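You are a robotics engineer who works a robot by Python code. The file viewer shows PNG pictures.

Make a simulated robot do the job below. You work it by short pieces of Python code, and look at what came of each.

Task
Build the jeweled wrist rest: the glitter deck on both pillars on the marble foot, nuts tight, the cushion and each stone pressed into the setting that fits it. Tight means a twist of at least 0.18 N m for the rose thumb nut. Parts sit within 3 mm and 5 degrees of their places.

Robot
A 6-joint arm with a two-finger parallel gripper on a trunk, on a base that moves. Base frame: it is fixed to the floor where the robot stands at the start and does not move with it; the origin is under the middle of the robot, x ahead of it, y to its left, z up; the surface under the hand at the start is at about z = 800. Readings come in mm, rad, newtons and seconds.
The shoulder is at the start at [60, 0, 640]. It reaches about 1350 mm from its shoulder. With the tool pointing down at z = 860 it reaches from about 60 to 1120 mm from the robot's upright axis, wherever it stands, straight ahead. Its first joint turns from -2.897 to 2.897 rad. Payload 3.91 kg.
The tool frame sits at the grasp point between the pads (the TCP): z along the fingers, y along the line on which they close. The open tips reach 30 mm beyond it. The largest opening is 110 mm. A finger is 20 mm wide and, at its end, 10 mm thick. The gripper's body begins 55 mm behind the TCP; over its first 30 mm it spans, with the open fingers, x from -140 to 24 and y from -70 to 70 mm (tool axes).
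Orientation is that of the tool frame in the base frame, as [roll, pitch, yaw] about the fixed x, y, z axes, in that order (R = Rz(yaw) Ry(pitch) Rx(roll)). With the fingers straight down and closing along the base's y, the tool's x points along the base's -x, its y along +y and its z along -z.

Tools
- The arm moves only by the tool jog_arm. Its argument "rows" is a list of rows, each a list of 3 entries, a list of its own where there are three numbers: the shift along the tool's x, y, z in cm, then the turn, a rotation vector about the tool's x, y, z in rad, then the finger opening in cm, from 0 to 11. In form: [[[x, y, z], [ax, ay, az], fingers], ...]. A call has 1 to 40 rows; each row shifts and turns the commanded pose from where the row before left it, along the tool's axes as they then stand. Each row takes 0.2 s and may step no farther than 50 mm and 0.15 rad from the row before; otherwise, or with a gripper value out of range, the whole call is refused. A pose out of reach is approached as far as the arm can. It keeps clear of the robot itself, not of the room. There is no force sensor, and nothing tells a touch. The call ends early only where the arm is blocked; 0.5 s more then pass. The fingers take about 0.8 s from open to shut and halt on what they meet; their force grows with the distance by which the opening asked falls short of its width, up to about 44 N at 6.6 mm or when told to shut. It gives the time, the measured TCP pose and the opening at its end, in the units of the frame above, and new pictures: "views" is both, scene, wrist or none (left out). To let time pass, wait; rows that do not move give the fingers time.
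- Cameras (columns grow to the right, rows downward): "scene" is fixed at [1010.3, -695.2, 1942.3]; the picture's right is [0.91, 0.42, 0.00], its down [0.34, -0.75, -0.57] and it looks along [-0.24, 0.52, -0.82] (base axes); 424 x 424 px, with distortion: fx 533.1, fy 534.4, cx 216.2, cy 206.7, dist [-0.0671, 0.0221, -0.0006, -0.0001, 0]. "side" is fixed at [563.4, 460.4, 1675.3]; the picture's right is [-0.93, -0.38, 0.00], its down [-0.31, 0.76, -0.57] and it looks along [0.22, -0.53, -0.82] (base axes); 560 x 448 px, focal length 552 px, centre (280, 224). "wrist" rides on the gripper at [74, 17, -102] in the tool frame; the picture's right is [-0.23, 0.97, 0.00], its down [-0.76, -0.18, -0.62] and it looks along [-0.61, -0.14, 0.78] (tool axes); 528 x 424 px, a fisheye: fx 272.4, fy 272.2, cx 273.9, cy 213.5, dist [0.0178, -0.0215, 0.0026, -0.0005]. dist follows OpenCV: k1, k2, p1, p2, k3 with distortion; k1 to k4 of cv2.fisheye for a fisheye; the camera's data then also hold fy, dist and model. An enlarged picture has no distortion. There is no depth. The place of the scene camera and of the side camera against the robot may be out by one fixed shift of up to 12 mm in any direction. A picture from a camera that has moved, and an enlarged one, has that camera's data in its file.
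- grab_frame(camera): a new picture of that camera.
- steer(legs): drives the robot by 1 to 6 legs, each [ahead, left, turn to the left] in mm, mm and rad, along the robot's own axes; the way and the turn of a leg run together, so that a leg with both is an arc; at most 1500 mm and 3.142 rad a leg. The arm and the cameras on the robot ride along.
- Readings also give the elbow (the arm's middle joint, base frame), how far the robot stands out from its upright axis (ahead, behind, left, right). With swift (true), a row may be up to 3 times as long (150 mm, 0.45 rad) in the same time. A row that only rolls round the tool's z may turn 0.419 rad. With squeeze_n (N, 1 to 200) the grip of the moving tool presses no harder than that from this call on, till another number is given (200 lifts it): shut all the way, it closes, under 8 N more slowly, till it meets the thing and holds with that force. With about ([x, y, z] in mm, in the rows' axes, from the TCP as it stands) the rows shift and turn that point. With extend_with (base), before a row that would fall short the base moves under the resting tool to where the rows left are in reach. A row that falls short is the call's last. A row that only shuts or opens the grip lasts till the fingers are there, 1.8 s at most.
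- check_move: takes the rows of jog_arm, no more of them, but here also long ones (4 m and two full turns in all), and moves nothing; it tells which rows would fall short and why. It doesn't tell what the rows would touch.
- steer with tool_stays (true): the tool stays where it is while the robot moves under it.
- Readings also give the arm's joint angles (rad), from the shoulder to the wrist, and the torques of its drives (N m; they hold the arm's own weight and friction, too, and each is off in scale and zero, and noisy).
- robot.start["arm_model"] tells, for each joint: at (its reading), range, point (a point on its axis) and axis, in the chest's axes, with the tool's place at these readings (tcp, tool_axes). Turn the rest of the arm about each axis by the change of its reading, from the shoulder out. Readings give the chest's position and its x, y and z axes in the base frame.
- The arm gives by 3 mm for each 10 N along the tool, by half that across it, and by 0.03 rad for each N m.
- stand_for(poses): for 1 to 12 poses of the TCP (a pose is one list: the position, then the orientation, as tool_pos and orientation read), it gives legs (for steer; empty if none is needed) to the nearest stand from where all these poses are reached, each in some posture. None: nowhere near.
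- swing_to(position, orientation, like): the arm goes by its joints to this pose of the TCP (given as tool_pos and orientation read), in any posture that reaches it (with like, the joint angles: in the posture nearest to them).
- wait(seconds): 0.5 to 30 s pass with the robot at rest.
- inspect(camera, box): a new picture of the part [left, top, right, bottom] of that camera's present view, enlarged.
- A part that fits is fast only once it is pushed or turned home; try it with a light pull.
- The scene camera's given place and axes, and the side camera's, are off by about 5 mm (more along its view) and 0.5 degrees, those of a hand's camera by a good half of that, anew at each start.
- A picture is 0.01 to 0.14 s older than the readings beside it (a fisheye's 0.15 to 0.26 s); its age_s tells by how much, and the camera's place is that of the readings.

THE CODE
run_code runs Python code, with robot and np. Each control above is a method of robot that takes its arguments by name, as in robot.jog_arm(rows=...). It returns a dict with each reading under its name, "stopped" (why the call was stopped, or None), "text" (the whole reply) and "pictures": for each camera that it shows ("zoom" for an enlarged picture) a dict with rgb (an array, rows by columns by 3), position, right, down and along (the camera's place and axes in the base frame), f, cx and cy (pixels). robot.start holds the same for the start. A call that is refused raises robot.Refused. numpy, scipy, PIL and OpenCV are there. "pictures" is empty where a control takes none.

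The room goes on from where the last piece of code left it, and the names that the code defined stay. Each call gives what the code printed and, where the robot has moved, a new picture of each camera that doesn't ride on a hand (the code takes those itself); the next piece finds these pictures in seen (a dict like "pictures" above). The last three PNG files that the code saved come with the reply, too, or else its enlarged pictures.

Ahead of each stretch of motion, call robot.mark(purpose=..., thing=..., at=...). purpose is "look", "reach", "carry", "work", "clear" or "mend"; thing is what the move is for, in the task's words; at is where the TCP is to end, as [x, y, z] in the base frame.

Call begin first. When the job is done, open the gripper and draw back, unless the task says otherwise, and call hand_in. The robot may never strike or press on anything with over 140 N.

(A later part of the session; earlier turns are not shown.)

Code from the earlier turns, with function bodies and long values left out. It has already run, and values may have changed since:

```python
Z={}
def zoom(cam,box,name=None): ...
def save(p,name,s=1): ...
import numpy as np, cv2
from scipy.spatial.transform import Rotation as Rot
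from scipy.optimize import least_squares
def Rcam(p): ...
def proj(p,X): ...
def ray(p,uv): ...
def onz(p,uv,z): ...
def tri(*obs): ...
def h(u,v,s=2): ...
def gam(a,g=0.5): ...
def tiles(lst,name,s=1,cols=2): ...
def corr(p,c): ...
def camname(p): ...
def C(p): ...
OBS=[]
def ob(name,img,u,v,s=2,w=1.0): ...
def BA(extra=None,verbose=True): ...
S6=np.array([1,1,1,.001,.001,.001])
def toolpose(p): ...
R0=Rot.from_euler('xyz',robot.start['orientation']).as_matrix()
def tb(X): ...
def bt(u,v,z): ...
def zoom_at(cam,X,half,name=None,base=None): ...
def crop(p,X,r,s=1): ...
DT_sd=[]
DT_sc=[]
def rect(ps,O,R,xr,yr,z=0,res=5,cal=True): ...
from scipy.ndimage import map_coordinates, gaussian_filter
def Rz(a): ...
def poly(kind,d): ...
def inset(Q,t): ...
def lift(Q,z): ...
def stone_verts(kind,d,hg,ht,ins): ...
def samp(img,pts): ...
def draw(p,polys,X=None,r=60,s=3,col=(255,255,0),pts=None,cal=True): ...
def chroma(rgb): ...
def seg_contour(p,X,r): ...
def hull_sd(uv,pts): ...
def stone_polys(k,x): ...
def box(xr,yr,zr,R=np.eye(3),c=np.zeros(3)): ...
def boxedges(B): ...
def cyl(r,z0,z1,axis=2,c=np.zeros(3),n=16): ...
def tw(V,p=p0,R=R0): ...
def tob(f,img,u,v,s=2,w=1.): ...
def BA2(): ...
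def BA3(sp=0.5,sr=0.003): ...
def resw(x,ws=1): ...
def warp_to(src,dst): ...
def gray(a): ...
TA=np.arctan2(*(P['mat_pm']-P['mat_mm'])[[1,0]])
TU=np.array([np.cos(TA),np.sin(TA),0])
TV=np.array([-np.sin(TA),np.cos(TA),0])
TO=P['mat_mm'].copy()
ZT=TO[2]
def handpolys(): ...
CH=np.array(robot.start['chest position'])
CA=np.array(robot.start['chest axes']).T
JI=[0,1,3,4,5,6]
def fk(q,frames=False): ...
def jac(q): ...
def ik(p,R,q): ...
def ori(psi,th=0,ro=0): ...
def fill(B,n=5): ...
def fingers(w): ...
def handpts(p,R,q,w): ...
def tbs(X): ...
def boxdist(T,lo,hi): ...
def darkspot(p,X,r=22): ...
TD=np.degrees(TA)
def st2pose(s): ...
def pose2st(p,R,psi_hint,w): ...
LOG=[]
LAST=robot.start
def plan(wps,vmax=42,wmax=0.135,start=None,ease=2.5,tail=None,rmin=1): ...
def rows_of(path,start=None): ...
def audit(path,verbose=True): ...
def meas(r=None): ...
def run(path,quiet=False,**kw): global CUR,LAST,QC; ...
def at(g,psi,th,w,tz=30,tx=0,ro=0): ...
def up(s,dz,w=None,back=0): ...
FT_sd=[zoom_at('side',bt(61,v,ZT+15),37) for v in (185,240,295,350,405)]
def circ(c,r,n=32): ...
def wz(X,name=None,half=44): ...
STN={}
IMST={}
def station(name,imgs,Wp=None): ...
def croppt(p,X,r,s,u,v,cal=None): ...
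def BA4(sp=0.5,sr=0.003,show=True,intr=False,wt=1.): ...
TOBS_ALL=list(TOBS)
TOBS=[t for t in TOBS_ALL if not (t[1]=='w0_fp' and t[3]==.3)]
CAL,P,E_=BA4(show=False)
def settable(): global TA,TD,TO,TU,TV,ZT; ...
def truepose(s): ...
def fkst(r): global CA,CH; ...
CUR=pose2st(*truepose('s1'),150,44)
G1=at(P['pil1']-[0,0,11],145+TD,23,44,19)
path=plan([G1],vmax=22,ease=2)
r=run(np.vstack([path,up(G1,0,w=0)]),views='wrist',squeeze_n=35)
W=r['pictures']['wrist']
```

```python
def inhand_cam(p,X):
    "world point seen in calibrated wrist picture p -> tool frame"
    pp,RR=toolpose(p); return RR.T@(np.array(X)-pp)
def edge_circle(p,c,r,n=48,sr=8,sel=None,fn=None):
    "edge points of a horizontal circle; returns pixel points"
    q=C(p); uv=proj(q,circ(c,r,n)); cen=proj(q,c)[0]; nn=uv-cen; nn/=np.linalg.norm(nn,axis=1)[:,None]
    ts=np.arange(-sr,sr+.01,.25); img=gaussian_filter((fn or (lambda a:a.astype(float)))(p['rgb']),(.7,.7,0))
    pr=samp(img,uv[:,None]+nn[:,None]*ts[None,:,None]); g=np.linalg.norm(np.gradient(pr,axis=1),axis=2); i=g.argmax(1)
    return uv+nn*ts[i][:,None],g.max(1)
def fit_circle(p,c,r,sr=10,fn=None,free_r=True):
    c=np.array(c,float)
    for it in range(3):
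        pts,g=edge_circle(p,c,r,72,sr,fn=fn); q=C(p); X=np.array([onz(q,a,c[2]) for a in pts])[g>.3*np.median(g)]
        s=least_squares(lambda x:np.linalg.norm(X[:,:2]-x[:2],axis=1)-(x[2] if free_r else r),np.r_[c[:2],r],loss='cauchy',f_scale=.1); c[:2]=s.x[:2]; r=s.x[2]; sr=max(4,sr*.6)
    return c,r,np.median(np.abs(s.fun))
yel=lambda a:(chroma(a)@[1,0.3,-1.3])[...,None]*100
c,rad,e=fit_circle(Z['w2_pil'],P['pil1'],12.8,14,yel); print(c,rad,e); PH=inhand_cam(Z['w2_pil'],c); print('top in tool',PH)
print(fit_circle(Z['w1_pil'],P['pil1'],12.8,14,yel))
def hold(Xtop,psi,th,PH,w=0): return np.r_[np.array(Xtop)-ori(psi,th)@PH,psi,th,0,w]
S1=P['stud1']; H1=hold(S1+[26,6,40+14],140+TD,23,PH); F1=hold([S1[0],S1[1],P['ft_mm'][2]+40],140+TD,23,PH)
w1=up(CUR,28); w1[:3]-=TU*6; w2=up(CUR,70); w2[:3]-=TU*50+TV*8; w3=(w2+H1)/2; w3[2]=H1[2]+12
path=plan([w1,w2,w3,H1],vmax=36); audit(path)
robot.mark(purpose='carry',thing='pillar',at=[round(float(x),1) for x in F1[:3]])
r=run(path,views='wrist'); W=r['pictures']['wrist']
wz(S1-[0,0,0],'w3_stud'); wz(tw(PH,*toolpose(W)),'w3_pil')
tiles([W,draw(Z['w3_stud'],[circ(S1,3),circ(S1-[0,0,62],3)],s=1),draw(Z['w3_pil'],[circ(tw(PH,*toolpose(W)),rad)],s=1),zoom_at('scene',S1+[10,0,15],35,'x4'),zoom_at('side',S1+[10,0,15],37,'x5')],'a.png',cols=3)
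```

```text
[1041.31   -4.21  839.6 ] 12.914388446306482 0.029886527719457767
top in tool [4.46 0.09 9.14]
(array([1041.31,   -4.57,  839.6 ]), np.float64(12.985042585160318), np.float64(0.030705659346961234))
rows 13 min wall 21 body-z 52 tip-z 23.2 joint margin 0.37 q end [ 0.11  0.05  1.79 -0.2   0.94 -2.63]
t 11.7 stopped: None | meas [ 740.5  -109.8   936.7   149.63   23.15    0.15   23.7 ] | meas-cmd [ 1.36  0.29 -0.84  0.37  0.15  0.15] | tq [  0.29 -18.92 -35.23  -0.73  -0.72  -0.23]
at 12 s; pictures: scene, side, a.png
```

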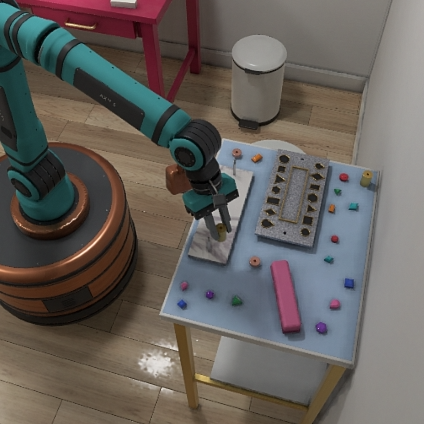

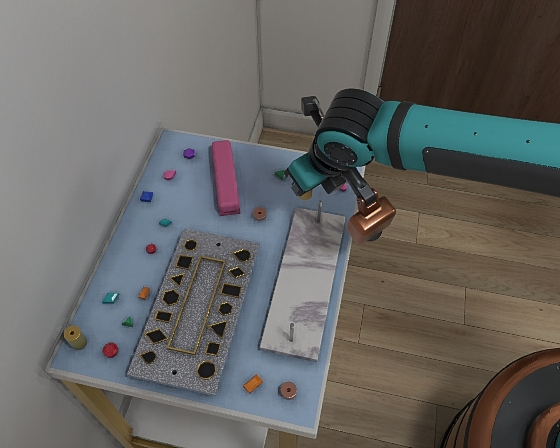

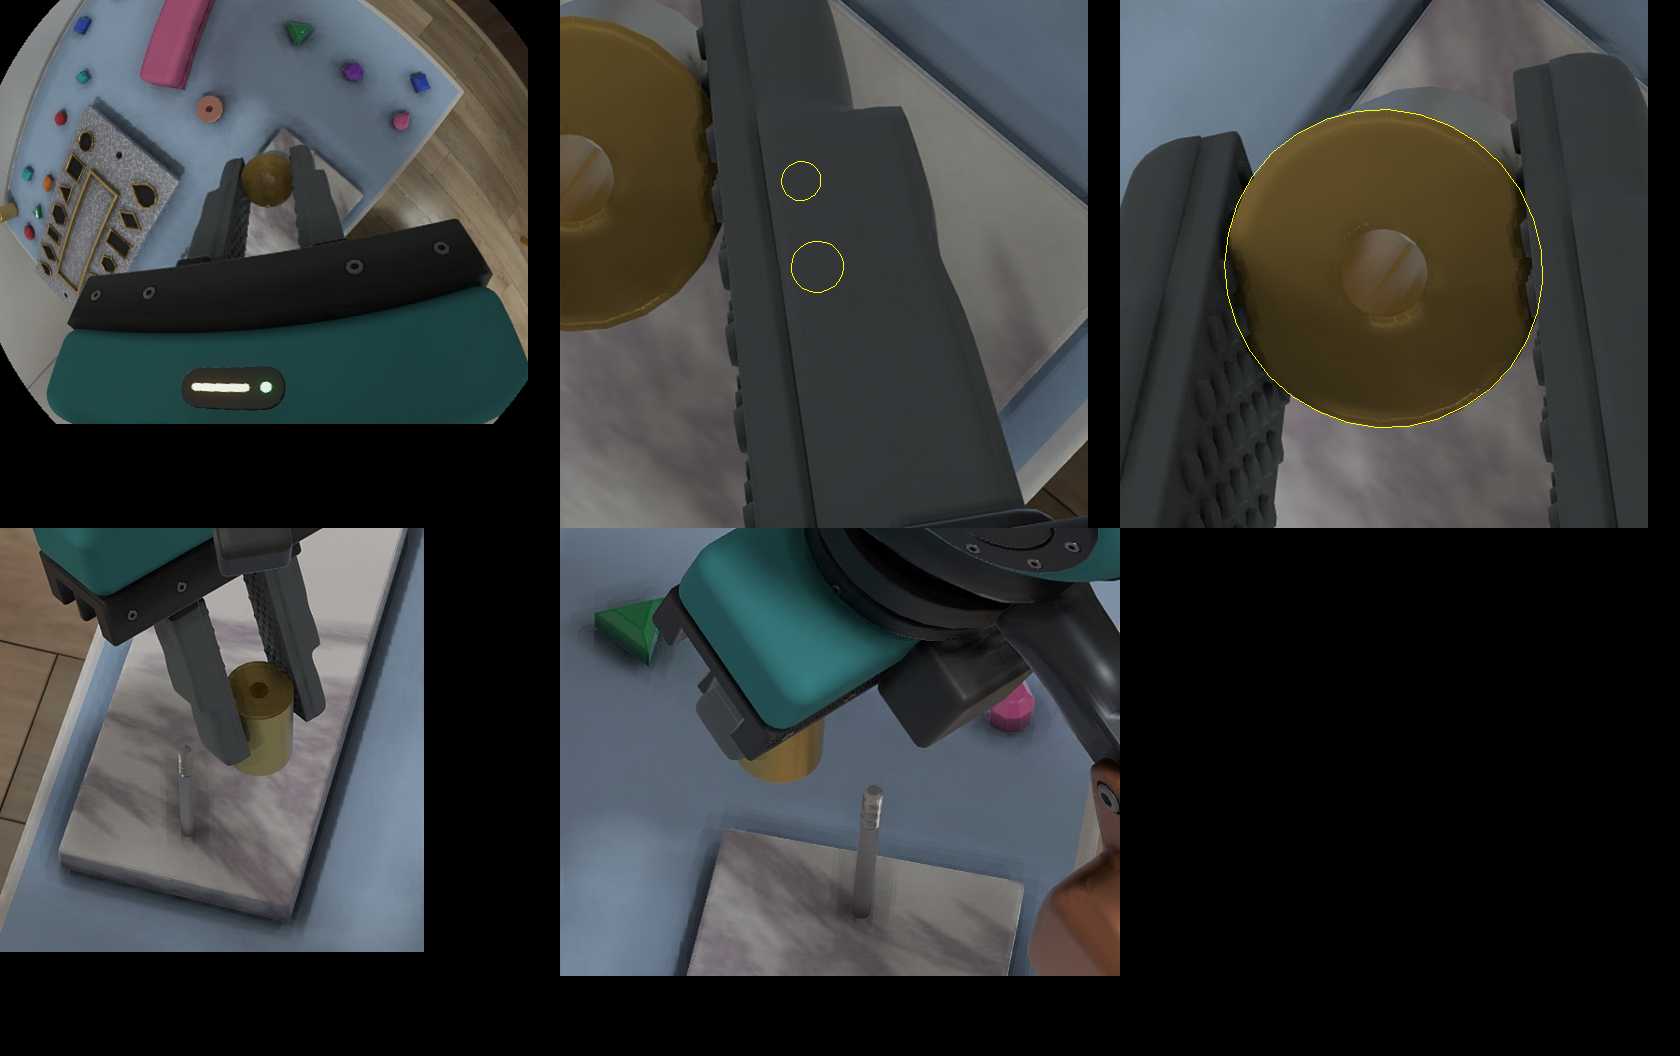

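```python
def rectg(ps,O,R,xr,yr,res,z=0):
    "rectify with given (already calibrated) cameras -> gray, valid, rgb"
    xs=np.arange(int(round((xr[1]-xr[0])*res)))/res+xr[0]+.5/res; ys=yr[1]-np.arange(int(round((yr[1]-yr[0])*res)))/res-.5/res
    gx,gy=np.meshgrid(xs,ys); X=np.stack([gx.ravel(),gy.ravel(),np.full(gx.size,z)],1)@R.T+O
    acc=np.zeros(gx.shape+(3,),np.float32); ws=np.zeros(gx.shape,np.float32)
    for p in (ps if isinstance(ps,list) else [ps]):
        uv=proj(p,X)-.5; H,Wd=p['rgb'].shape[:2]; fr=((X-p['position'])@p['along']>0).reshape(gx.shape)
        mx=uv[:,0].reshape(gx.shape).astype(np.float32); my=uv[:,1].reshape(gx.shape).astype(np.float32)
        w=np.clip(np.minimum(np.minimum(mx-2,Wd-3-mx),np.minimum(my-2,H-3-my)),0,30)*fr
        if not w.any(): continue
        sc=p['f']/np.linalg.norm(X[(w>0).ravel()].mean(0)-p['position'])/res; src=p['rgb'].astype(np.float32)
        if sc>1.3: src=cv2.GaussianBlur(src,(0,0),.4*sc)
        acc+=cv2.remap(src,mx,my,cv2.INTER_CUBIC)*w[...,None]; ws+=w
    rgb=acc/np.maximum(ws,1e-6)[...,None]
    return rgb.mean(2),ws>0,np.clip(rgb,0,255).astype(np.uint8)
def hp(g,s0=.8,s1=6): return cv2.GaussianBlur(g,(0,0),s0)-cv2.GaussianBlur(g,(0,0),s1)
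def match(ref,refok,img,ok,xr,yr,res,patch=10,step=8,search=4,thr=.65,s1=6):
    a=hp(ref,s1=s1); b=hp(img,s1=s1); hpx=int(patch*res/2); sp=int(search*res); out=[]; H,Wd=a.shape
    for cy in range(hpx+sp,H-hpx-sp,int(step*res)):
        for cx in range(hpx+sp,Wd-hpx-sp,int(step*res)):
            if not refok[cy-hpx:cy+hpx,cx-hpx:cx+hpx].all() or not ok[cy-hpx-4:cy+hpx+4,cx-hpx-4:cx+hpx+4].all(): continue
            m=cv2.matchTemplate(b[cy-hpx-sp:cy+hpx+sp,cx-hpx-sp:cx+hpx+sp],a[cy-hpx:cy+hpx,cx-hpx:cx+hpx],cv2.TM_CCOEFF_NORMED)
            j,i=np.unravel_index(m.argmax(),m.shape)
            if m[j,i]<thr or min(i,j)<1 or max(i,j)>=m.shape[0]-1: continue
            g=np.array([m[j,i+1]-m[j,i-1],m[j+1,i]-m[j-1,i]])/2
            Hs=np.array([[m[j,i+1]-2*m[j,i]+m[j,i-1],(m[j+1,i+1]+m[j-1,i-1]-m[j+1,i-1]-m[j-1,i+1])/4],[0,m[j+1,i]-2*m[j,i]+m[j-1,i]]]); Hs[1,0]=Hs[0,1]
            if np.linalg.eigvalsh(Hs).max()>-.003: continue
            d=np.array([i-sp,j-sp])-np.linalg.solve(Hs,g)
            x=xr[0]+cx/res; y=yr[1]-cy/res; out.append((x,y,x+d[0]/res,y-d[1]/res,m[j,i]))
    return np.array(out).reshape(-1,5)
def goldmask(rgb,grow):
    c=chroma(rgb); m=((c[...,0]-c[...,2]>.05)|(cv2.GaussianBlur(rgb.astype(np.float32).mean(2),(0,0),2)<48)).astype(np.uint8)
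    return cv2.dilate(m,np.ones((grow,grow),np.uint8))>0
DXR,DYR=(-76,76),(-146,146)
def deckframe0():
    d=P['hole2']-P['hole1']; return (P['hole1']+P['hole2'])/2,Rz(np.arctan2(d[1],d[0])-np.pi/2)
def footframe0():
    d=P['stud2']-P['stud1']; O=(P['stud1']+P['stud2'])/2; O[2]=np.mean([P[k][2] for k in ('ft_mm','ft_mp','ft_pm','ft_pp')]); return O,Rz(np.arctan2(d[1],d[0])-np.pi/2)
def mkref():
    global DREF,DOK,DRGB,FREF,FOK,FRGB,DO,DR,FO,FR
    DO,DR=deckframe0(); DREF,ok,DRGB=rectg([C(p) for p in DT_sd],DO,DR,DXR,DYR,4)
    gx,gy=np.meshgrid(np.arange(608)/4-76,146-np.arange(1168)/4); DOK=ok&~goldmask(DRGB,7)&(abs(gx)<70)&(abs(gy)<140)
    FO,FR=footframe0(); FREF,ok,FRGB=rectg([C(p) for p in FT_sd],FO,FR,DXR,DYR,4); FOK=ok&(abs(gx)<46)&(abs(gy)<143)
mkref()
def Cs(p,st=None):
    c=C(p)
    if st is not None and st in E_ and camname(p)=='wrist':
        pp,RR=STN[st]; e=E_[st]; E=Rot.from_rotvec(e[3:]).as_matrix(); c['position']=pp+e[:3]+E@(c['position']-pp)
        for a in ('right','down','along'): c[a]=E@c[a]
    return c
XOBS={}
def addtex(name,imgs,st=None,thr=.65):
    cs=[Cs(p,st) for p in imgs]; g,ok,rgb=rectg(cs,DO,DR,DXR,DYR,4); m=match(DREF,DOK,g,ok,DXR,DYR,4,8,5,thr=thr)
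    if len(m)==0: print(name,'none'); return m
    d=m[:,2:4]-m[:,:2]; m=m[np.linalg.norm(d-np.median(d,0),axis=1)<1.5]
    XOBS[name]=(imgs[0],st,proj(C(Z['sd_deck']),lift(m[:,:2],0)@DR.T+DO),proj(cs[0],lift(m[:,2:4],0)@DR.T+DO))
    d=m[:,2:4]-m[:,:2]; print(name,len(m),'shift',d.mean(0),'sd',d.std(0),'ncc %.2f'%m[:,4].mean()); return m
m=addtex('scene',DT_sc)
m=addtex('s0a',[Z['w0_deck']],'s0'); m=addtex('s0b',[Z['w0_fp']],'s0'); m=addtex('s0c',[Z['w0_far']],'s0',.55)
station('s3',['w3_stud','w3_pil','x4','x5'])
for i,(x,y) in enumerate([(-35,-110),(35,-110),(-30,-40),(35,-40),(30,40)]):
    wz(DO+DR@[x,y,0],'w3_d%d'%i); station('s3',['w3_d%d'%i]); m=addtex('s3_%d'%i,[Z['w3_d%d'%i]],'s3')
wz(P['mat_mm'],'w3_mat',60); wz(P['nut1'],'w3_nut'); wz(P['ft_mm'],'w3_ft'); station('s3',['w3_mat','w3_nut','w3_ft'])
tiles([Z['w3_d0'],Z['w3_d1'],Z['w3_mat'],Z['w3_nut'],Z['w3_ft'],Z['w3_d4']],'a.png',cols=3)
```

```text
scene 522 shift [-0.07  0.19] sd [0.05 0.08] ncc 0.96
s0a 79 shift [0.05 0.08] sd [0.06 0.05] ncc 0.96
s0b 177 shift [-0.3   0.01] sd [0.1  0.08] ncc 0.95
s0c 151 shift [-0.23  0.08] sd [0.07 0.04] ncc 0.93
s3_0 142 shift [-1.46 -2.8 ] sd [0.24 0.31] ncc 0.97
s3_1 127 shift [-1.75 -2.83] sd [0.28 0.28] ncc 0.97
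s3_2 132 shift [-1.28 -3.35] sd [0.24 0.33] ncc 0.95
s3_3 172 shift [-1.58 -3.27] sd [0.28 0.38] ncc 0.96
s3_4 97 shift [-1.36 -3.52] sd [0.22 0.23] ncc 0.96
at 12 s; pictures: a.png
```

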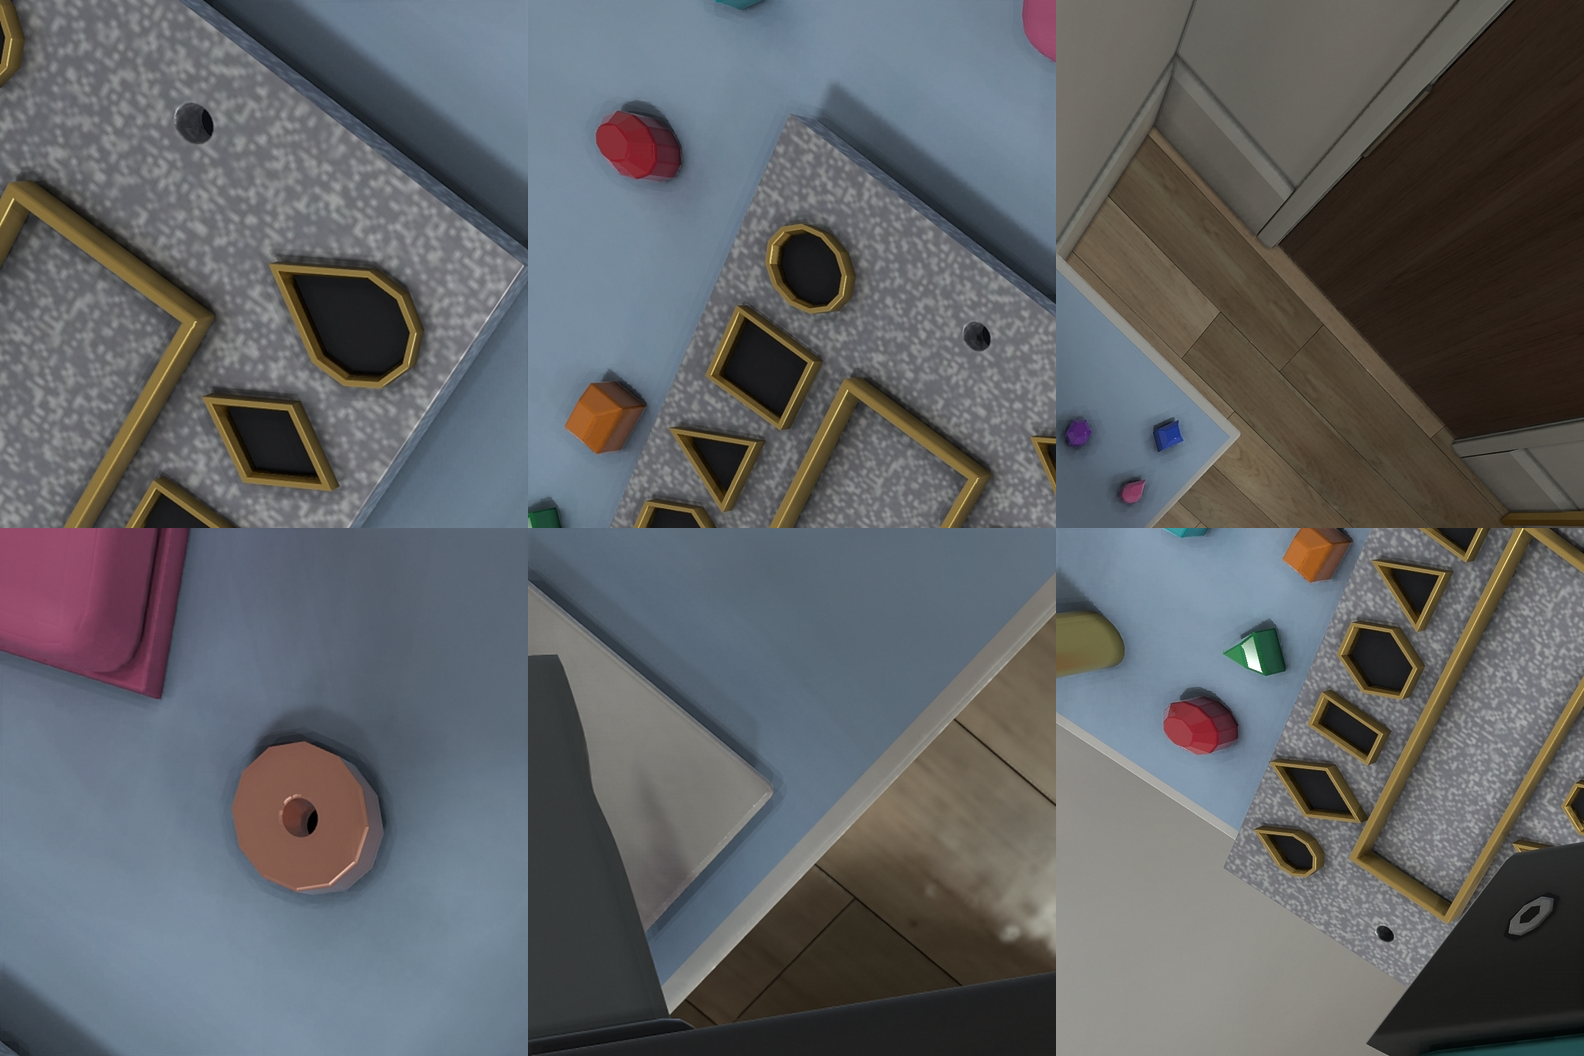

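```python
ob('mat_mm','w3_mat',172,434,1); ob('nut1','w3_nut',299,287,1,.6); ob('ft_mm','w3_ft',244,265,1,.25)
tob(lambda q:[q[0],q[1],q[3]],'x4',132,87,1); tob(lambda q:[q[0],q[2],q[3]],'x4',181,59,1)
station('s2',['w2_pil','x3'],Z['w2_pil'])
tob(lambda q:[q[0],q[1],q[3]],'x3',153,247,1); tob(lambda q:[q[0],q[2],q[3]],'x3',183,223,1); tob(lambda q:[q[0],-q[1],q[3]],'x3',283,140,1)
OBS=[o for o in OBS if not(o[0]=='pil1' and o[1]=='w1_pil')]
OBS.append(('pil1','w1_pil',proj(C(Z['w1_pil']),fit_circle(Z['w1_pil'],P['pil1'],12.8,14,yel)[0])[0],1))
QH=np.array([23.3,45.9,25.2,-63.7,5.5,71.3,-48.4,7.25,25.55,8.37]); ZD=P['hole1'][2]; SH=np.zeros(3)
def rays(p,uv):
    d=np.c_[(uv[:,0]-p['cx'])/p['f'],(uv[:,1]-p['cy'])/p['f'],np.ones(len(uv))]@Rcam(p); return d
def onzs(p,uv,z): d=rays(p,uv); return p['position']+d*((z-p['position'][2])/d[:,2])[:,None]
EXTRA=[]
def BA5(sp=0.5,sr=0.003,intr=False,nmax=40):
    global QH,ZD,SH
    names=sorted({o[0] for o in OBS}); X0=np.array([P[n] if n in P else tri(*[(C(Z[o[1]]),o[2]) for o in OBS if o[0]==n])[0] for n in names]); idx={n:i for i,n in enumerate(names)}
    sn=list(STN); ns=len(sn); ims=sorted({o[1] for o in OBS}|{o[1] for o in TOBS})
    grp={im:[o for o in OBS if o[1]==im] for im in ims}; tg={im:[o for o in TOBS if o[1]==im] for im in ims}
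    XS={k:(v[0],v[1],v[2][ii],v[3][ii]) for k,v in XOBS.items() for ii in [np.linspace(0,len(v[2])-1,min(len(v[2]),nmax*(4 if k=='scene' else 1))).astype(int)]}
    def unpack(x): return {'scene':x[0:6]*S6,'side':x[6:12]*S6,'wrist':x[12:18]*S6},x[18:21],x[21:31],x[31:35],x[35],x[36:36+6*ns].reshape(-1,6)*S6,x[36+6*ns:].reshape(-1,3)
    def res(x,lab=None):
        cal,sh,q,ki,zd,e,X=unpack(x); r=[]; Es=Rot.from_rotvec(e[:,3:]).as_matrix(); cc={}
        def cam(p,st):
            nm=camname(p); key=(nm,st if nm=='wrist' else None)
            if key not in cc:
                c=corr(p,cal[nm]); R=np.array([c['right'],c['down'],c['along']]); o=c['position']
                if nm=='wrist': i=sn.index(st); pp=STN[st][0]; o=pp+e[i,:3]+Es[i]@(o-pp); R=R@Es[i].T
                cc[key]=(o,R,nm)
            return cc[key]
        def pr(p,st,pts):
            o,R,nm=cam(p,st); c=(np.array(pts)-o)@R.T; n=c[:,:2]/c[:,2:]
            if nm=='wrist': n=n*(1+ki[0]/1e3+ki[3]/1e3*(n**2).sum(1,keepdims=True))+ki[1:3]/1e3
            return n*p['f']+[p['cx'],p['cy']]
        for im in ims:
            st=IMST.get(im); pts=[X[idx[o[0]]] for o in grp[im]]
            if tg[im]: i=sn.index(st); pts+=[tw(o[0](q),STN[st][0]+e[i,:3],Es[i]@STN[st][1]) for o in tg[im]]
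            d=(pr(Z[im],st,pts)-[o[2] for o in grp[im]+tg[im]])*np.array([o[3] for o in grp[im]+tg[im]])[:,None]/.6; r.append(d.ravel())
            if lab is not None: lab.append((im,d))
        ps=Z['sd_deck']; o,R,_=cam(ps,None)
        for k,(p,st,a,b) in XS.items():
            dd=np.c_[(a-[ps['cx'],ps['cy']])/ps['f'],np.ones(len(a))]@R; Xd=o+dd*((zd-o[2])/dd[:,2])[:,None]
            d=(pr(p,st,Xd)-b)/.4; r.append(d.ravel())
            if lab is not None: lab.append((k,d))
        for k in ['scene','side']:
            R=Rcam(robot.start['pictures'][k]); r+=[(cal[k][:3]-R@sh)/[3,3,6],cal[k][3:]/0.006]
        r+=[sh/6,cal['wrist'][:3]/[1.8,1.8,3],cal['wrist'][3:]/0.0035,(e/[sp,sp,sp,sr,sr,sr]).ravel(),ki/(10 if intr else .001)]
        z=np.array([X[idx[n],2] for n in names if n.startswith('mat')]); r.append((z-z.mean())/0.1)
        r.append(np.array([X[idx[n],2]-zd for n in ('hole1','hole2')])/.1)
        return np.concatenate(r)
    s=least_squares(res,np.r_[CAL['scene']/S6,CAL['side']/S6,CAL['wrist']/S6,SH,QH,np.zeros(4),ZD,np.ravel([E_.get(k,np.zeros(6))/S6 for k in sn]),X0.ravel()],loss='soft_l1',f_scale=2,x_scale='jac',max_nfev=20)
    cal,SH,QH,ki,ZD,e,X=unpack(s.x)
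    for k in cal: print(k,cal[k][:3],np.degrees(cal[k][3:]))
    print('shift',SH,'q',QH,'ki',ki,'zd %.2f cost %.0f'%(ZD,s.cost)); print(dict(zip(sn,e/S6)))
    lab=[]; res(s.x,lab); print([(im,round(float(np.sqrt((d**2).mean())),1)) for im,d in lab if np.sqrt((d**2).mean())>.8])
    return cal,{n:X[idx[n]] for n in names},dict(zip(sn,e))
c_,P_,e_=BA5(intr=True)
CAL,P,E_=BA5(); settable()
for n in ('mat_mm','mat_pp','stud1','stud2','hole1','hole2','pil1','pil2','ft_mm','ft_pp','nut1','nut2'): print(n,P[n],tb(P[n])-[0,0,ZT])
for s_,i in (('s1',0),('s2',1),('s3',2)): print(s_,pose2st(*truepose(s_),150,0),'cmd',LOG[i][0],'read',LOG[i][1])
```

```text
scene [-0.77 10.38  6.34] [ 0.24 -0.34 -0.04]
side [-0.28  5.83 11.99] [-0.24  0.12  0.01]
wrist [2.3  2.22 3.35] [ 0.13 -0.    0.26]
shift [  0.86  -2.48 -11.01] q [ 23.32  45.97  25.24 -63.83   5.51  70.98 -48.07   7.31  25.39   8.37] ki [-0.02  0.54 -0.47  0.99] zd 821.48 cost 100
{'s0': array([ 0.14,  0.19, -0.38, -3.37, -0.98,  1.75]), 's1': array([-0.05, -0.6 , -0.16,  3.66, -2.3 ,  3.93]), 's3': array([-0.08,  0.62,  1.42,  1.77, -3.68,  3.05]), 's2': array([-0.01,  0.  ,  0.04,  1.83, -0.88,  4.68])}
[('sc_c3', 1.1), ('sd_f', 1.2), ('w0_fp', 0.9), ('w0_near', 0.8), ('w3_mat', 2.9), ('x3', 1.4), ('x4', 0.9)]
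scene [-1.06 10.51  6.11] [ 0.24 -0.33  0.  ]
side [-1.09  6.46 12.04] [-0.2   0.17  0.04]
wrist [2.29 2.04 3.36] [ 0.04 -0.    0.28]
shift [  1.    -2.21 -11.35] q [ 23.35  46.06  25.28 -63.72   5.51  71.04 -47.97   7.32  25.52   8.38] ki [-0.  0.  0.  0.] zd 821.25 cost 103
{'s0': array([ 0.  ,  0.27, -0.44, -4.1 ,  0.14,  0.71]), 's1': array([-0.01, -0.84, -0.28,  3.87, -2.43,  3.33]), 's3': array([ 0.  ,  0.66,  1.33,  0.81, -3.49,  2.83]), 's2': array([-0.01, -0.16, -0.07,  2.21, -0.86,  4.94])}
[('sc_c3', 1.1), ('sd_c1', 0.8), ('sd_f', 1.2), ('w0_fp', 1.0), ('w0_near', 0.9), ('w3_mat', 3.0), ('x3', 1.2), ('x4', 1.6)]
mat_mm [ 686.86 -302.78  799.24] [0. 0. 0.]
mat_pp [1027.03  302.42  799.25] [432.85 542.79   0.01]
stud1 [ 719.68 -120.35  876.39] [ 61.67 174.8   77.15]
stud2 [680.64 120.46 875.82] [ 61.77 418.76  76.58]
hole1 [868.62  -0.33 821.24] [227.93 269.38  22.  ]
hole2 [829.72 239.96 821.25] [228.08 512.8   22.01]
pil1 [1041.46   -5.15  839.29] [397.76 236.89  40.05]
pil2 [1006.1   248.77  839.38] [403.59 493.2   40.14]
ft_mm [ 676.51 -149.82  814.44] [ 14.33 152.64  15.2 ]
ft_pp [723.35 149.25 814.75] [108.54 440.32  15.51]
nut1 [830.33 -98.73 813.8 ] [174.35 178.39  14.56]
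nut2 [655.22 196.14 813.49] [ 48.81 497.54  14.24]
s1 [1017.39    2.64  898.26  154.35   23.12   -0.18    0.  ] cmd [1019.66    2.86  897.65  154.26   23.      0.     44.  ] read [1017.9     3.7   898.7   154.27   23.15   -0.49   44.3 ]
s2 [1034.47   -0.92  846.23  154.11   22.81    0.16    0.  ] cmd [1034.93   -1.59  846.09  154.26   23.      0.      0.  ] read [1035.8     0.6   847.2   154.05   22.8     0.15   23.7 ]
s3 [ 741.99 -111.07  936.95  149.52   23.34    0.17    0.  ] cmd [ 739.14 -110.09  937.54  149.26   23.      0.      0.  ] read [ 740.5  -109.8   936.7   149.63   23.15    0.15   23.7 ]
at 12 s; pictures: none, as the robot has not moved
```

```python
def fit_circle2(p,st,c,r,sr=10,fn=None):
    q=Cs(p,st); c=np.array(c,float)
    for it in range(3):
        uv=proj(q,circ(c,r,72)); cen=proj(q,c)[0]; nn=uv-cen; nn/=np.linalg.norm(nn,axis=1)[:,None]
        ts=np.arange(-sr,sr+.01,.25); img=gaussian_filter((fn or (lambda a:a.astype(float)))(p['rgb']),(.7,.7,0))
        g=np.linalg.norm(np.gradient(samp(img,uv[:,None]+nn[:,None]*ts[None,:,None]),axis=1),axis=2); pts=uv+nn*ts[g.argmax(1)][:,None]; g=g.max(1)
        X=onzs(q,pts,c[2])[g>.3*np.median(g)]
        s=least_squares(lambda x:np.linalg.norm(X[:,:2]-x[:2],axis=1)-x[2],np.r_[c[:2],r],loss='cauchy',f_scale=.1); c[:2]=s.x[:2]; r=s.x[2]; sr=max(4,sr*.6)
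    return c,r,np.median(np.abs(s.fun))
def drw(p,st,polys,X=None,r=60,s=3,**k): return draw(Cs(p,st),polys,X,r,s,cal=False,**k)
print(fit_circle2(Z['w1_pil'],'s1',P['pil1'],12.9,12,yel))
c,rad,e=fit_circle2(Z['w2_pil'],'s2',P['pil1'],12.9,12,yel); p2,R2=truepose('s2'); PH=R2.T@(c-p2); AX=R2.T@[0,0,1.]; AX[1]=0; print(c,rad,PH,AX)
p3,R3=truepose('s3'); top=tw(PH,p3,R3); c3,rad3,e=fit_circle2(Z['w3_pil'],'s3',top,12.9,12,yel); print(top,c3,rad3)
bot=c3-40*(R3@AX); print('bottom',bot,R3@AX)
S1=P['stud1']; pl=[circ(c3,13),circ(bot,13),circ(c3,3.5),circ(S1-[0,0,1],3),circ(S1-[0,0,62],3)]
tiles([drw(Z['x4'],None,pl,(bot+S1)/2,110,3.5),drw(Z['x5'],None,pl,(bot+S1)/2-[0,0,10],110,3.5)],'a.png')
```

```text
(array([1041.45,   -5.14,  839.29]), np.float64(13.008871920844156), np.float64(0.03676093422472704))
[1041.32   -4.32  839.29] 12.960769617161123 [4.36 0.09 9.36] [ 0.39  0.   -0.92]
[ 748.6  -115.03  930.08] [ 748.6  -115.06  930.08] 12.908449740019657
bottom [ 748.97 -115.15  890.08] [-0.01  0.    1.  ]
at 12 s; pictures: a.png
```

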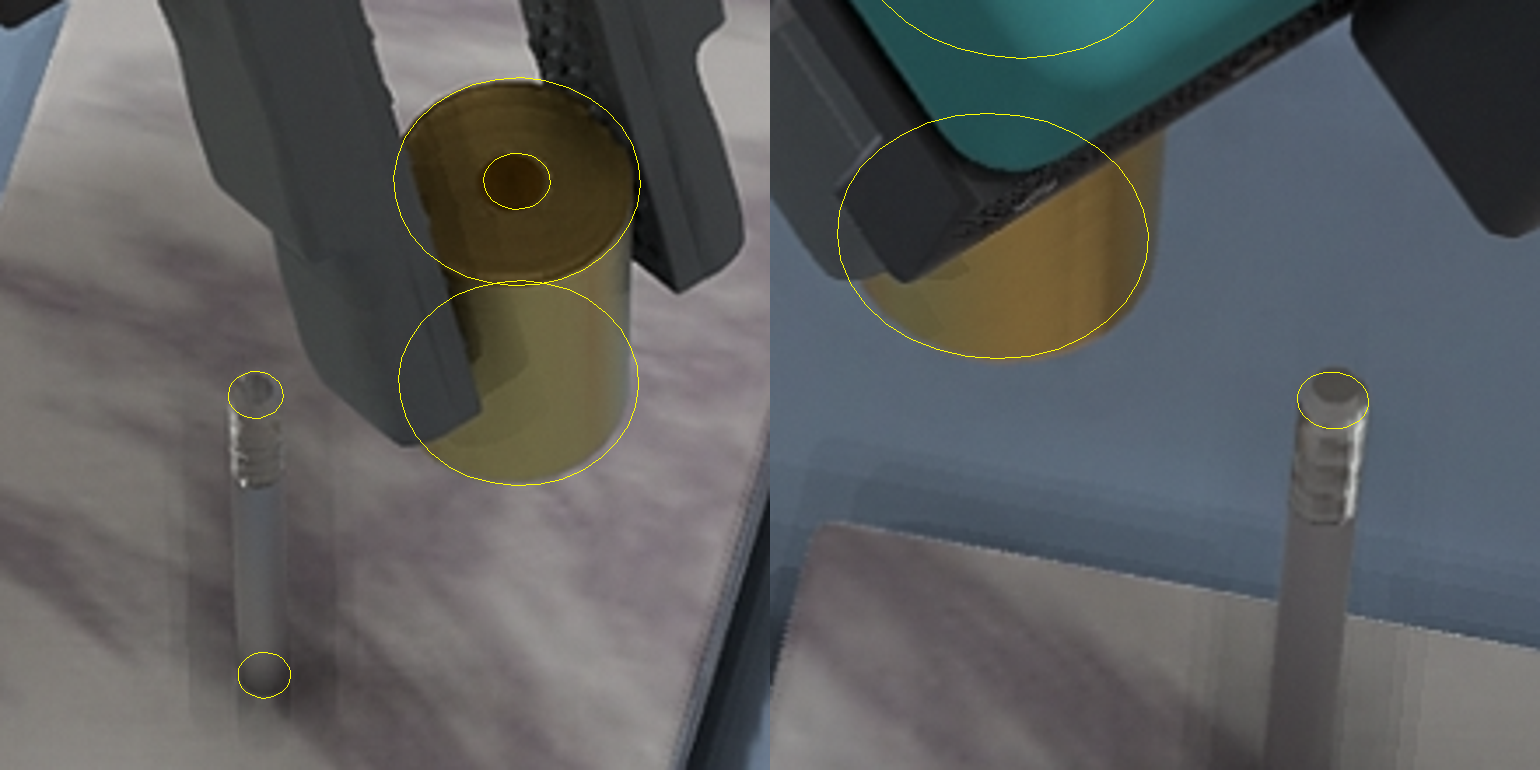

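```python
CUR=pose2st(*truepose('s3'),150,0)
bot=np.array([748.5,-115.1,890.0]); d=np.array([S1[0],S1[1],S1[2]+3])-bot
T1=CUR.copy(); T1[:3]+=d; w1=CUR.copy(); w1[:3]+=d*[.8,.8,.4]
r=run(plan([w1,T1],vmax=15,ease=2),views='wrist'); W=r['pictures']['wrist']
def locate(st,pts,Wp=None,show=True,prior=None,ori_prior=None):
    "true hand pose from the deck's glitter"
    station(st,[]); E_[st]=np.zeros(6); ims=[]
    if prior is not None:
        pp,RR=st2pose(prior); E_[st]=np.r_[pp-STN[st][0],Rot.from_matrix(RR@STN[st][1].T).as_rotvec()]
    for i,(x,y) in enumerate(pts): ims.append(wz(DO+DR@[x,y,0],'%s_d%d'%(st,i))); station(st,['%s_d%d'%(st,i)])
    for it in range(2):
        ob_=[]
        for p in ims:
            c=Cs(p,st); g,ok,rgb=rectg(c,DO,DR,DXR,DYR,4); m=match(DREF,DOK,g,ok,DXR,DYR,4,8,6,search=5 if it==0 else 2,thr=.7)
            if len(m)>3: ob_.append((p,lift(m[:,:2],0)@DR.T+DO,proj(c,lift(m[:,2:4],0)@DR.T+DO),m))
        def res(x):
            E_[st]=x*S6; return np.concatenate([(proj(Cs(p,st),X)-uv).ravel()/.4 for p,X,uv,m in ob_]+[x/[1,1,1,3,3,3]])
        s=least_squares(res,E_[st]/S6,loss='cauchy',f_scale=2); E_[st]=s.x*S6
    tp=pose2st(*truepose(st),CUR[3],CUR[6])
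    if show: print(st,'n',sum(len(o[1]) for o in ob_),'med %.2f'%np.median(np.abs(s.fun)),'true',tp[:6],'true-cmd',(tp-CUR)[:6])
    return tp
mkref()
tp=locate('s4',[(-35,-110),(35,-110),(-30,-40),(35,-40),(30,40)])
top=tw(PH,*truepose('s4')); bot=top-[0,0,40]; print('bottom - stud',bot-S1)
zoom_at('scene',S1+[0,0,10],35,'x6'); zoom_at('side',S1,37,'x7')
pl=[circ(top,13),circ(bot,13),circ(top,3.5),circ(S1-[0,0,62],3)]
tiles([drw(Z['x6'],None,pl,S1,100,3.8),drw(Z['x7'],None,pl,S1-[0,0,10],100,3.8)],'a.png')
```

```text
t 13.1 stopped: None | meas [ 710.8  -116.4   928.5   149.63   23.09    0.09   23.7 ] | meas-cmd [-2.37 -0.08  2.16  0.11 -0.25 -0.08] | tq [ -0.14 -17.68 -35.32  -0.59  -0.9   -0.21]
s4 n 878 med 0.13 true [ 711.01 -116.27  928.    149.51   23.24    0.08] true-cmd [-2.16  0.05  1.67 -0.01 -0.1  -0.09]
bottom - stud [-2.07  0.11  4.74]
at 13 s; pictures: scene, side, a.png
```

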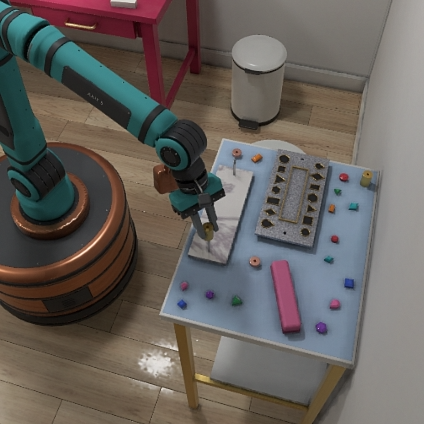

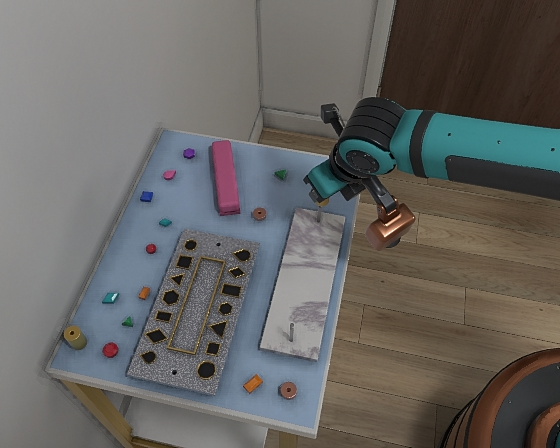

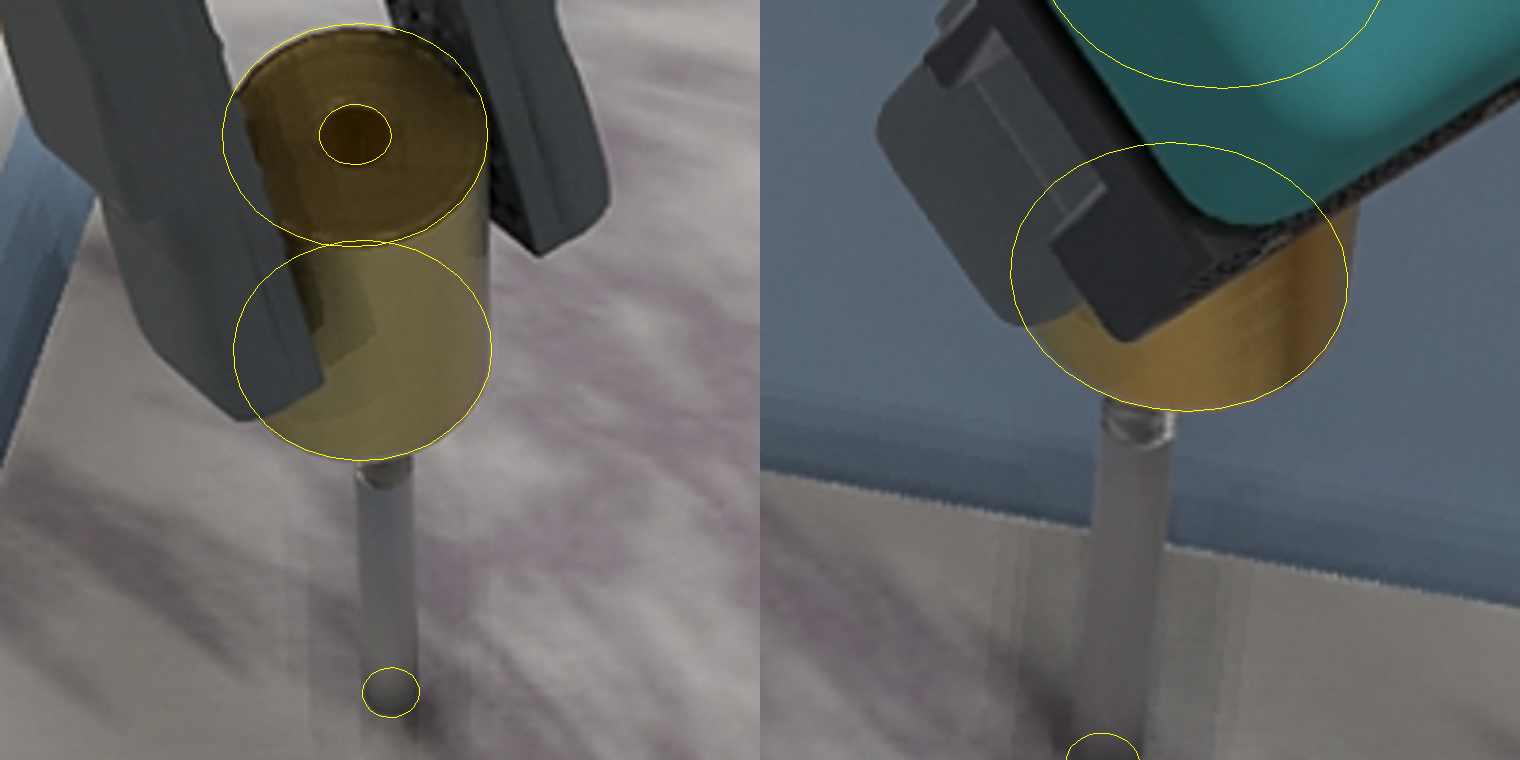

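```python
def nudge(d,n=2,**kw):
    T=CUR.copy(); T[:len(d)]+=d; return run([CUR+(T-CUR)*(i+1)/n for i in range(n)],**kw)
r=nudge([2.1,-0.1,-3.5],views='wrist'); W=r['pictures']['wrist']
tp=locate('s5',[(-35,-110),(35,-110),(-30,-40),(35,-40),(30,40)])
top=tw(PH,*truepose('s5')); bot=top-[0,0,40]; print('bottom - stud',bot-S1)
for L in LOG: print(L[2],L[3])
```

```text
t 14.0 stopped: None | meas [ 711.9  -115.7   923.3   149.63   23.09    0.09   23.7 ] | meas-cmd [-3.37  0.72  0.46  0.11 -0.25 -0.08] | tq [ -0.44 -17.44 -35.76  -0.62  -0.95  -0.24]
s5 n 885 med 0.11 true [ 711.57 -116.34  923.81  149.51   23.21    0.07] true-cmd [-3.7   0.08  0.97 -0.01 -0.13 -0.1 ]
bottom - stud [-1.52  0.04  0.54]
[-0.04  0.52  1.21 -0.22  1.06 -2.57] [  0.13 -37.25 -35.69  -0.49  -0.58  -0.29]
[-0.04  0.56  1.23 -0.22  0.99 -2.57] [ -0.03 -38.57 -35.82  -0.68  -0.68  -0.24]
[ 0.12  0.04  1.8  -0.2   0.93 -2.64] [  0.29 -18.92 -35.23  -0.73  -0.72  -0.23]
[ 0.13  0.    1.86 -0.19  0.91 -2.65] [ -0.14 -17.68 -35.32  -0.59  -0.9   -0.21]
[ 0.13  0.    1.87 -0.2   0.9  -2.65] [ -0.44 -17.44 -35.76  -0.62  -0.95  -0.24]
at 14 s; pictures: scene, side, 150_zoom.png, 151_zoom.png, 152_zoom.png
```

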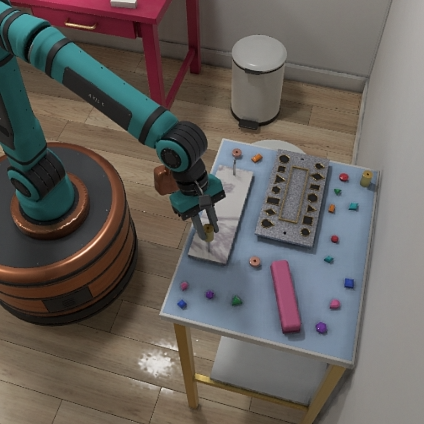

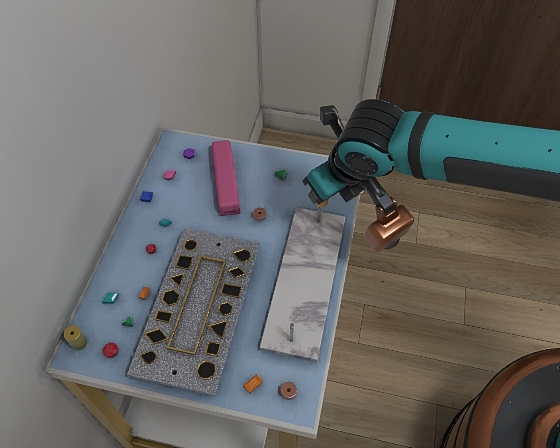

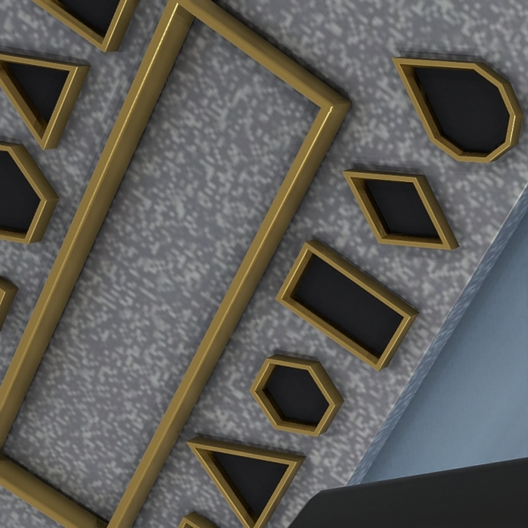

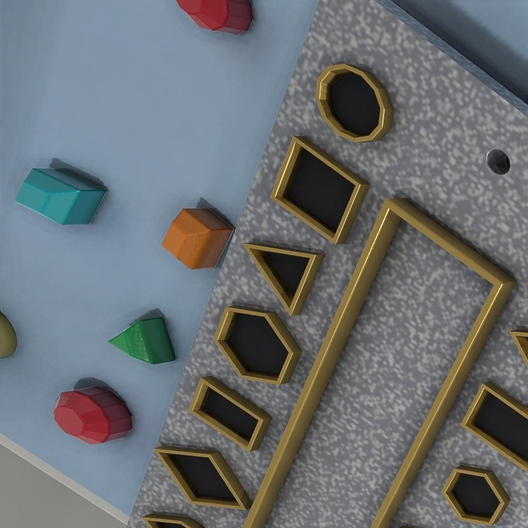

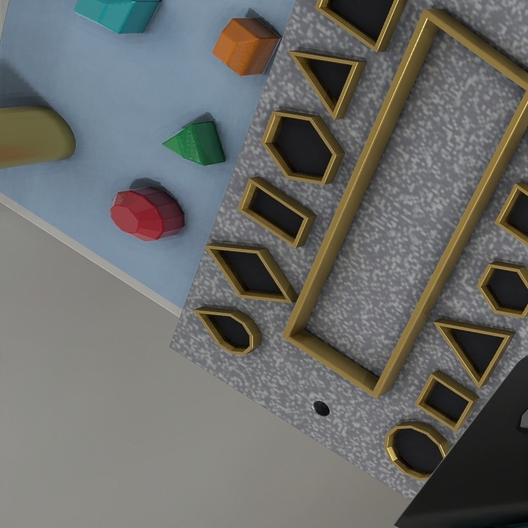

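```python
np.set_printoptions(precision=3)
q=LOG[0][2].copy()
for i,L in enumerate(LOG):
    c=L[0].copy()
    if i>=1: c[:6]+= np.array([2.27,-0.19,-0.96,-.12,-.11,.19])
    if i>=3: c[:6]+= -np.array([2.85,-0.98,-0.59,.26,.34,.17])
    q=ik(*st2pose(c),L[2]); print(L[2],(L[2]-q)*1000)
print(LAST['text'])
r=robot.grab_frame(camera='wrist'); print(r['text'], r.get('t')); W=r['pictures']['wrist']; print(W['position'],W['age_s'])
tp=locate('s5b',[(-35,-110),(35,-110),(-30,-40)])
np.set_printoptions(precision=2)
tiles([np.zeros((8,8,3))],'a.png')
```

```text
[-0.045  0.517  1.21  -0.222  1.063 -2.573] [ -3.348 -17.412  16.106  -9.838  -1.895   7.129]
[-0.037  0.56   1.234 -0.218  0.995 -2.566] [ -1.969 -19.007  17.568  -3.584  -3.158   5.053]
[ 0.115  0.045  1.798 -0.197  0.932 -2.639] [ 0.533 -9.666  7.234 -0.887 -4.917 -8.627]
[ 0.129  0.     1.864 -0.194  0.909 -2.651] [  0.107 -12.001   5.612  -0.437  -0.751  -9.724]
[ 0.129  0.003  1.868 -0.195  0.901 -2.649] [  0.396 -13.754   8.322  -0.399  -2.874  -9.547]
t: 14.0
tool_pos: [711.9, -115.7, 923.3]
orientation: [-3.14, -0.403, -0.53]
grip_width: 23.7
joint angles: [0.129, 0.003, 0.0, 1.868, -0.195, 0.901, -2.649]
joint torques: [-0.44, -17.44, -1.88, -35.76, -0.62, -0.95, -0.24]
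elbow: [107.5, -6.5, 1233.9]
joints allow a turn about the tool's z of: [5.585, -0.349]
robot x, y, heading: [-1.8, 2.4, 0.004]
stands out: [747.0, 305.0, 305.0, 305.0]
chest position: [61.5, -0.7, 639.6]
chest axes: [[1.0, 0.0, -0.0031], [0.0, 1.0, 0.0003], [0.0031, -0.0003, 1.0]]
taken None
[ 728.  -145.  1045.6] 0.191
s5b n 440 med 0.08 true [ 711.61  -116.394  923.813  149.522   23.198    0.078] true-cmd [-3.662  0.022  0.976  0.001 -0.141 -0.095]
at 14 s; pictures: a.png
```

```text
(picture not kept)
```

```python
T=CUR.copy(); a=T.copy(); a[:3]+=[1.6,0,-0.3]; b=a.copy(); b[2]-=1.7; c=b.copy(); c[2]-=2.5
r=run([a,b,c],views='wrist'); W=r['pictures']['wrist']
tp=locate('s6',[(-35,-110),(35,-110),(-30,-40)])
top=tw(PH,*truepose('s6')); bot=top-[0,0,40]; print('bottom - stud',bot-S1)
wz(top,'w6_pil'); print(fit_circle2(Z['w6_pil'],'s6',top,12.9,12,yel)[0]-top)
zoom_at('scene',S1+[0,0,10],35,'x6')
tiles([drw(Z['x6'],None,[circ(top,13),circ(bot,13)],S1,100,2.6),Z['w6_pil']],'a.png')
```

```text
t 14.9 stopped: None | meas [ 714.4  -115.5   920.9   149.69   23.15   -0.03   23.7 ] | meas-cmd [-2.47  0.92  2.56  0.17 -0.19 -0.21] | tq [ -2.72 -16.48 -34.95   0.    -1.24  -0.24]
s6 n 440 med 0.18 true [ 713.6  -115.62  921.14  149.5    23.21   -0.08] true-cmd [-3.27  0.8   2.8  -0.02 -0.13 -0.26]
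bottom - stud [ 0.5   0.73 -2.14]
[ 0.01 -0.05  0.  ]
at 15 s; pictures: scene, side, a.png
```

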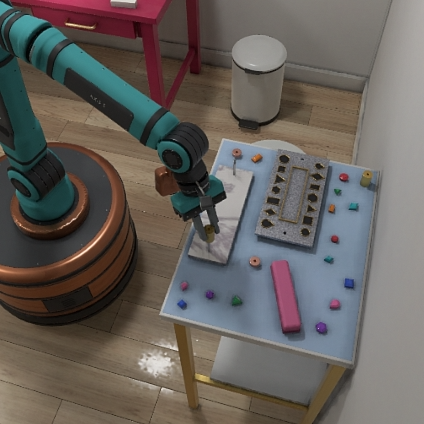

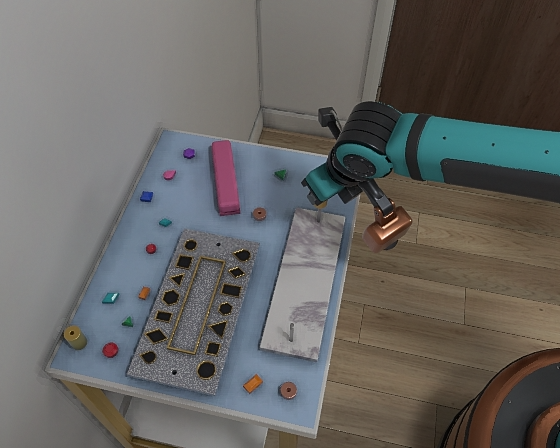

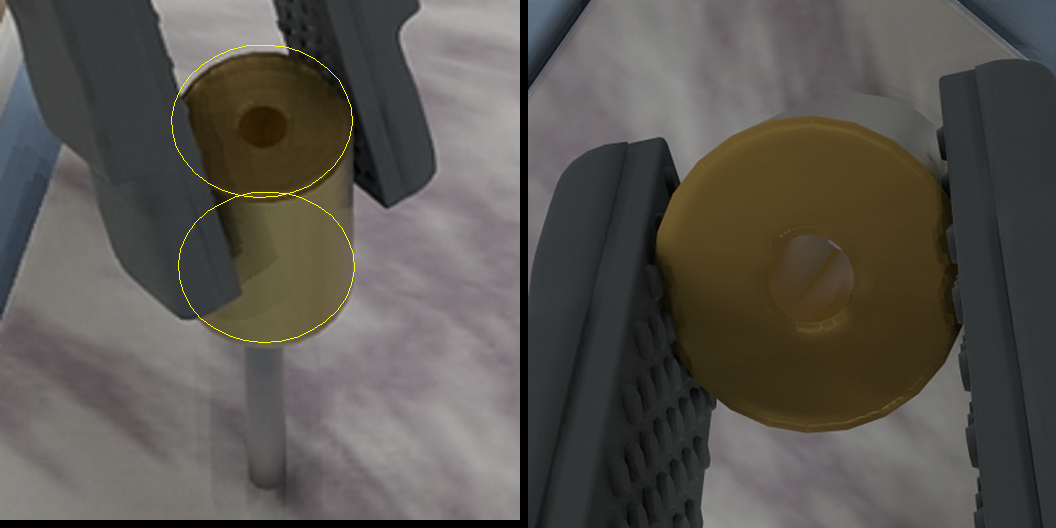

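```python
for st in ('s3','s4','s5','s6'):
    for k in [k for k in IMST if IMST[k]==st and camname(Z[k])=='wrist'][:8]:
        pp,RR=toolpose(Z[k]); print(st,k,pp-STN[st][0],Rot.from_matrix(RR@STN[st][1].T).as_rotvec()*1e3)
print(LAST['text'])
tiles([np.zeros((8,8,3))],'a.png')
```

```text
s3 w3_stud [0. 0. 0.] [0. 0. 0.]
s3 w3_pil [0. 0. 0.] [0. 0. 0.]
s3 w3_d0 [0. 0. 0.] [0. 0. 0.]
s3 w3_d1 [0. 0. 0.] [0. 0. 0.]
s3 w3_d2 [0. 0. 0.] [0. 0. 0.]
s3 w3_d3 [0. 0. 0.] [0. 0. 0.]
s3 w3_d4 [0. 0. 0.] [0. 0. 0.]
s3 w3_mat [0. 0. 0.] [0. 0. 0.]
s4 s4_d0 [0. 0. 0.] [0. 0. 0.]
s4 s4_d1 [0. 0. 0.] [0. 0. 0.]
s4 s4_d2 [0. 0. 0.] [0. 0. 0.]
s4 s4_d3 [0. 0. 0.] [0. 0. 0.]
s4 s4_d4 [0. 0. 0.] [0. 0. 0.]
s5 s5_d0 [0. 0. 0.] [0. 0. 0.]
s5 s5_d1 [0. 0. 0.] [0. 0. 0.]
s5 s5_d2 [0. 0. 0.] [0. 0. 0.]
s5 s5_d3 [0. 0. 0.] [0. 0. 0.]
s5 s5_d4 [0. 0. 0.] [0. 0. 0.]
s6 s6_d0 [0. 0. 0.] [0. 0. 0.]
s6 s6_d1 [0. 0. 0.] [0. 0. 0.]
s6 s6_d2 [0. 0. 0.] [0. 0. 0.]
t: 14.9
tool_pos: [714.4, -115.5, 920.9]
orientation: [3.141, -0.404, -0.529]
grip_width: 23.7
joint angles: [0.126, 0.007, 0.0, 1.869, -0.201, 0.897, -2.642]
joint torques: [-2.72, -16.48, -2.31, -34.95, 0.0, -1.24, -0.24]
elbow: [108.1, -6.9, 1229.3]
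joints allow a turn about the tool's z of: [5.585, -0.349]
robot x, y, heading: [-1.8, 2.4, 0.004]
stands out: [748.0, 305.0, 305.0, 305.0]
chest position: [61.4, -0.8, 639.6]
chest axes: [[1.0, -0.0002, -0.0029], [0.0002, 1.0, 0.0004], [0.0029, -0.0004, 1.0]]
at 15 s; pictures: a.png
```

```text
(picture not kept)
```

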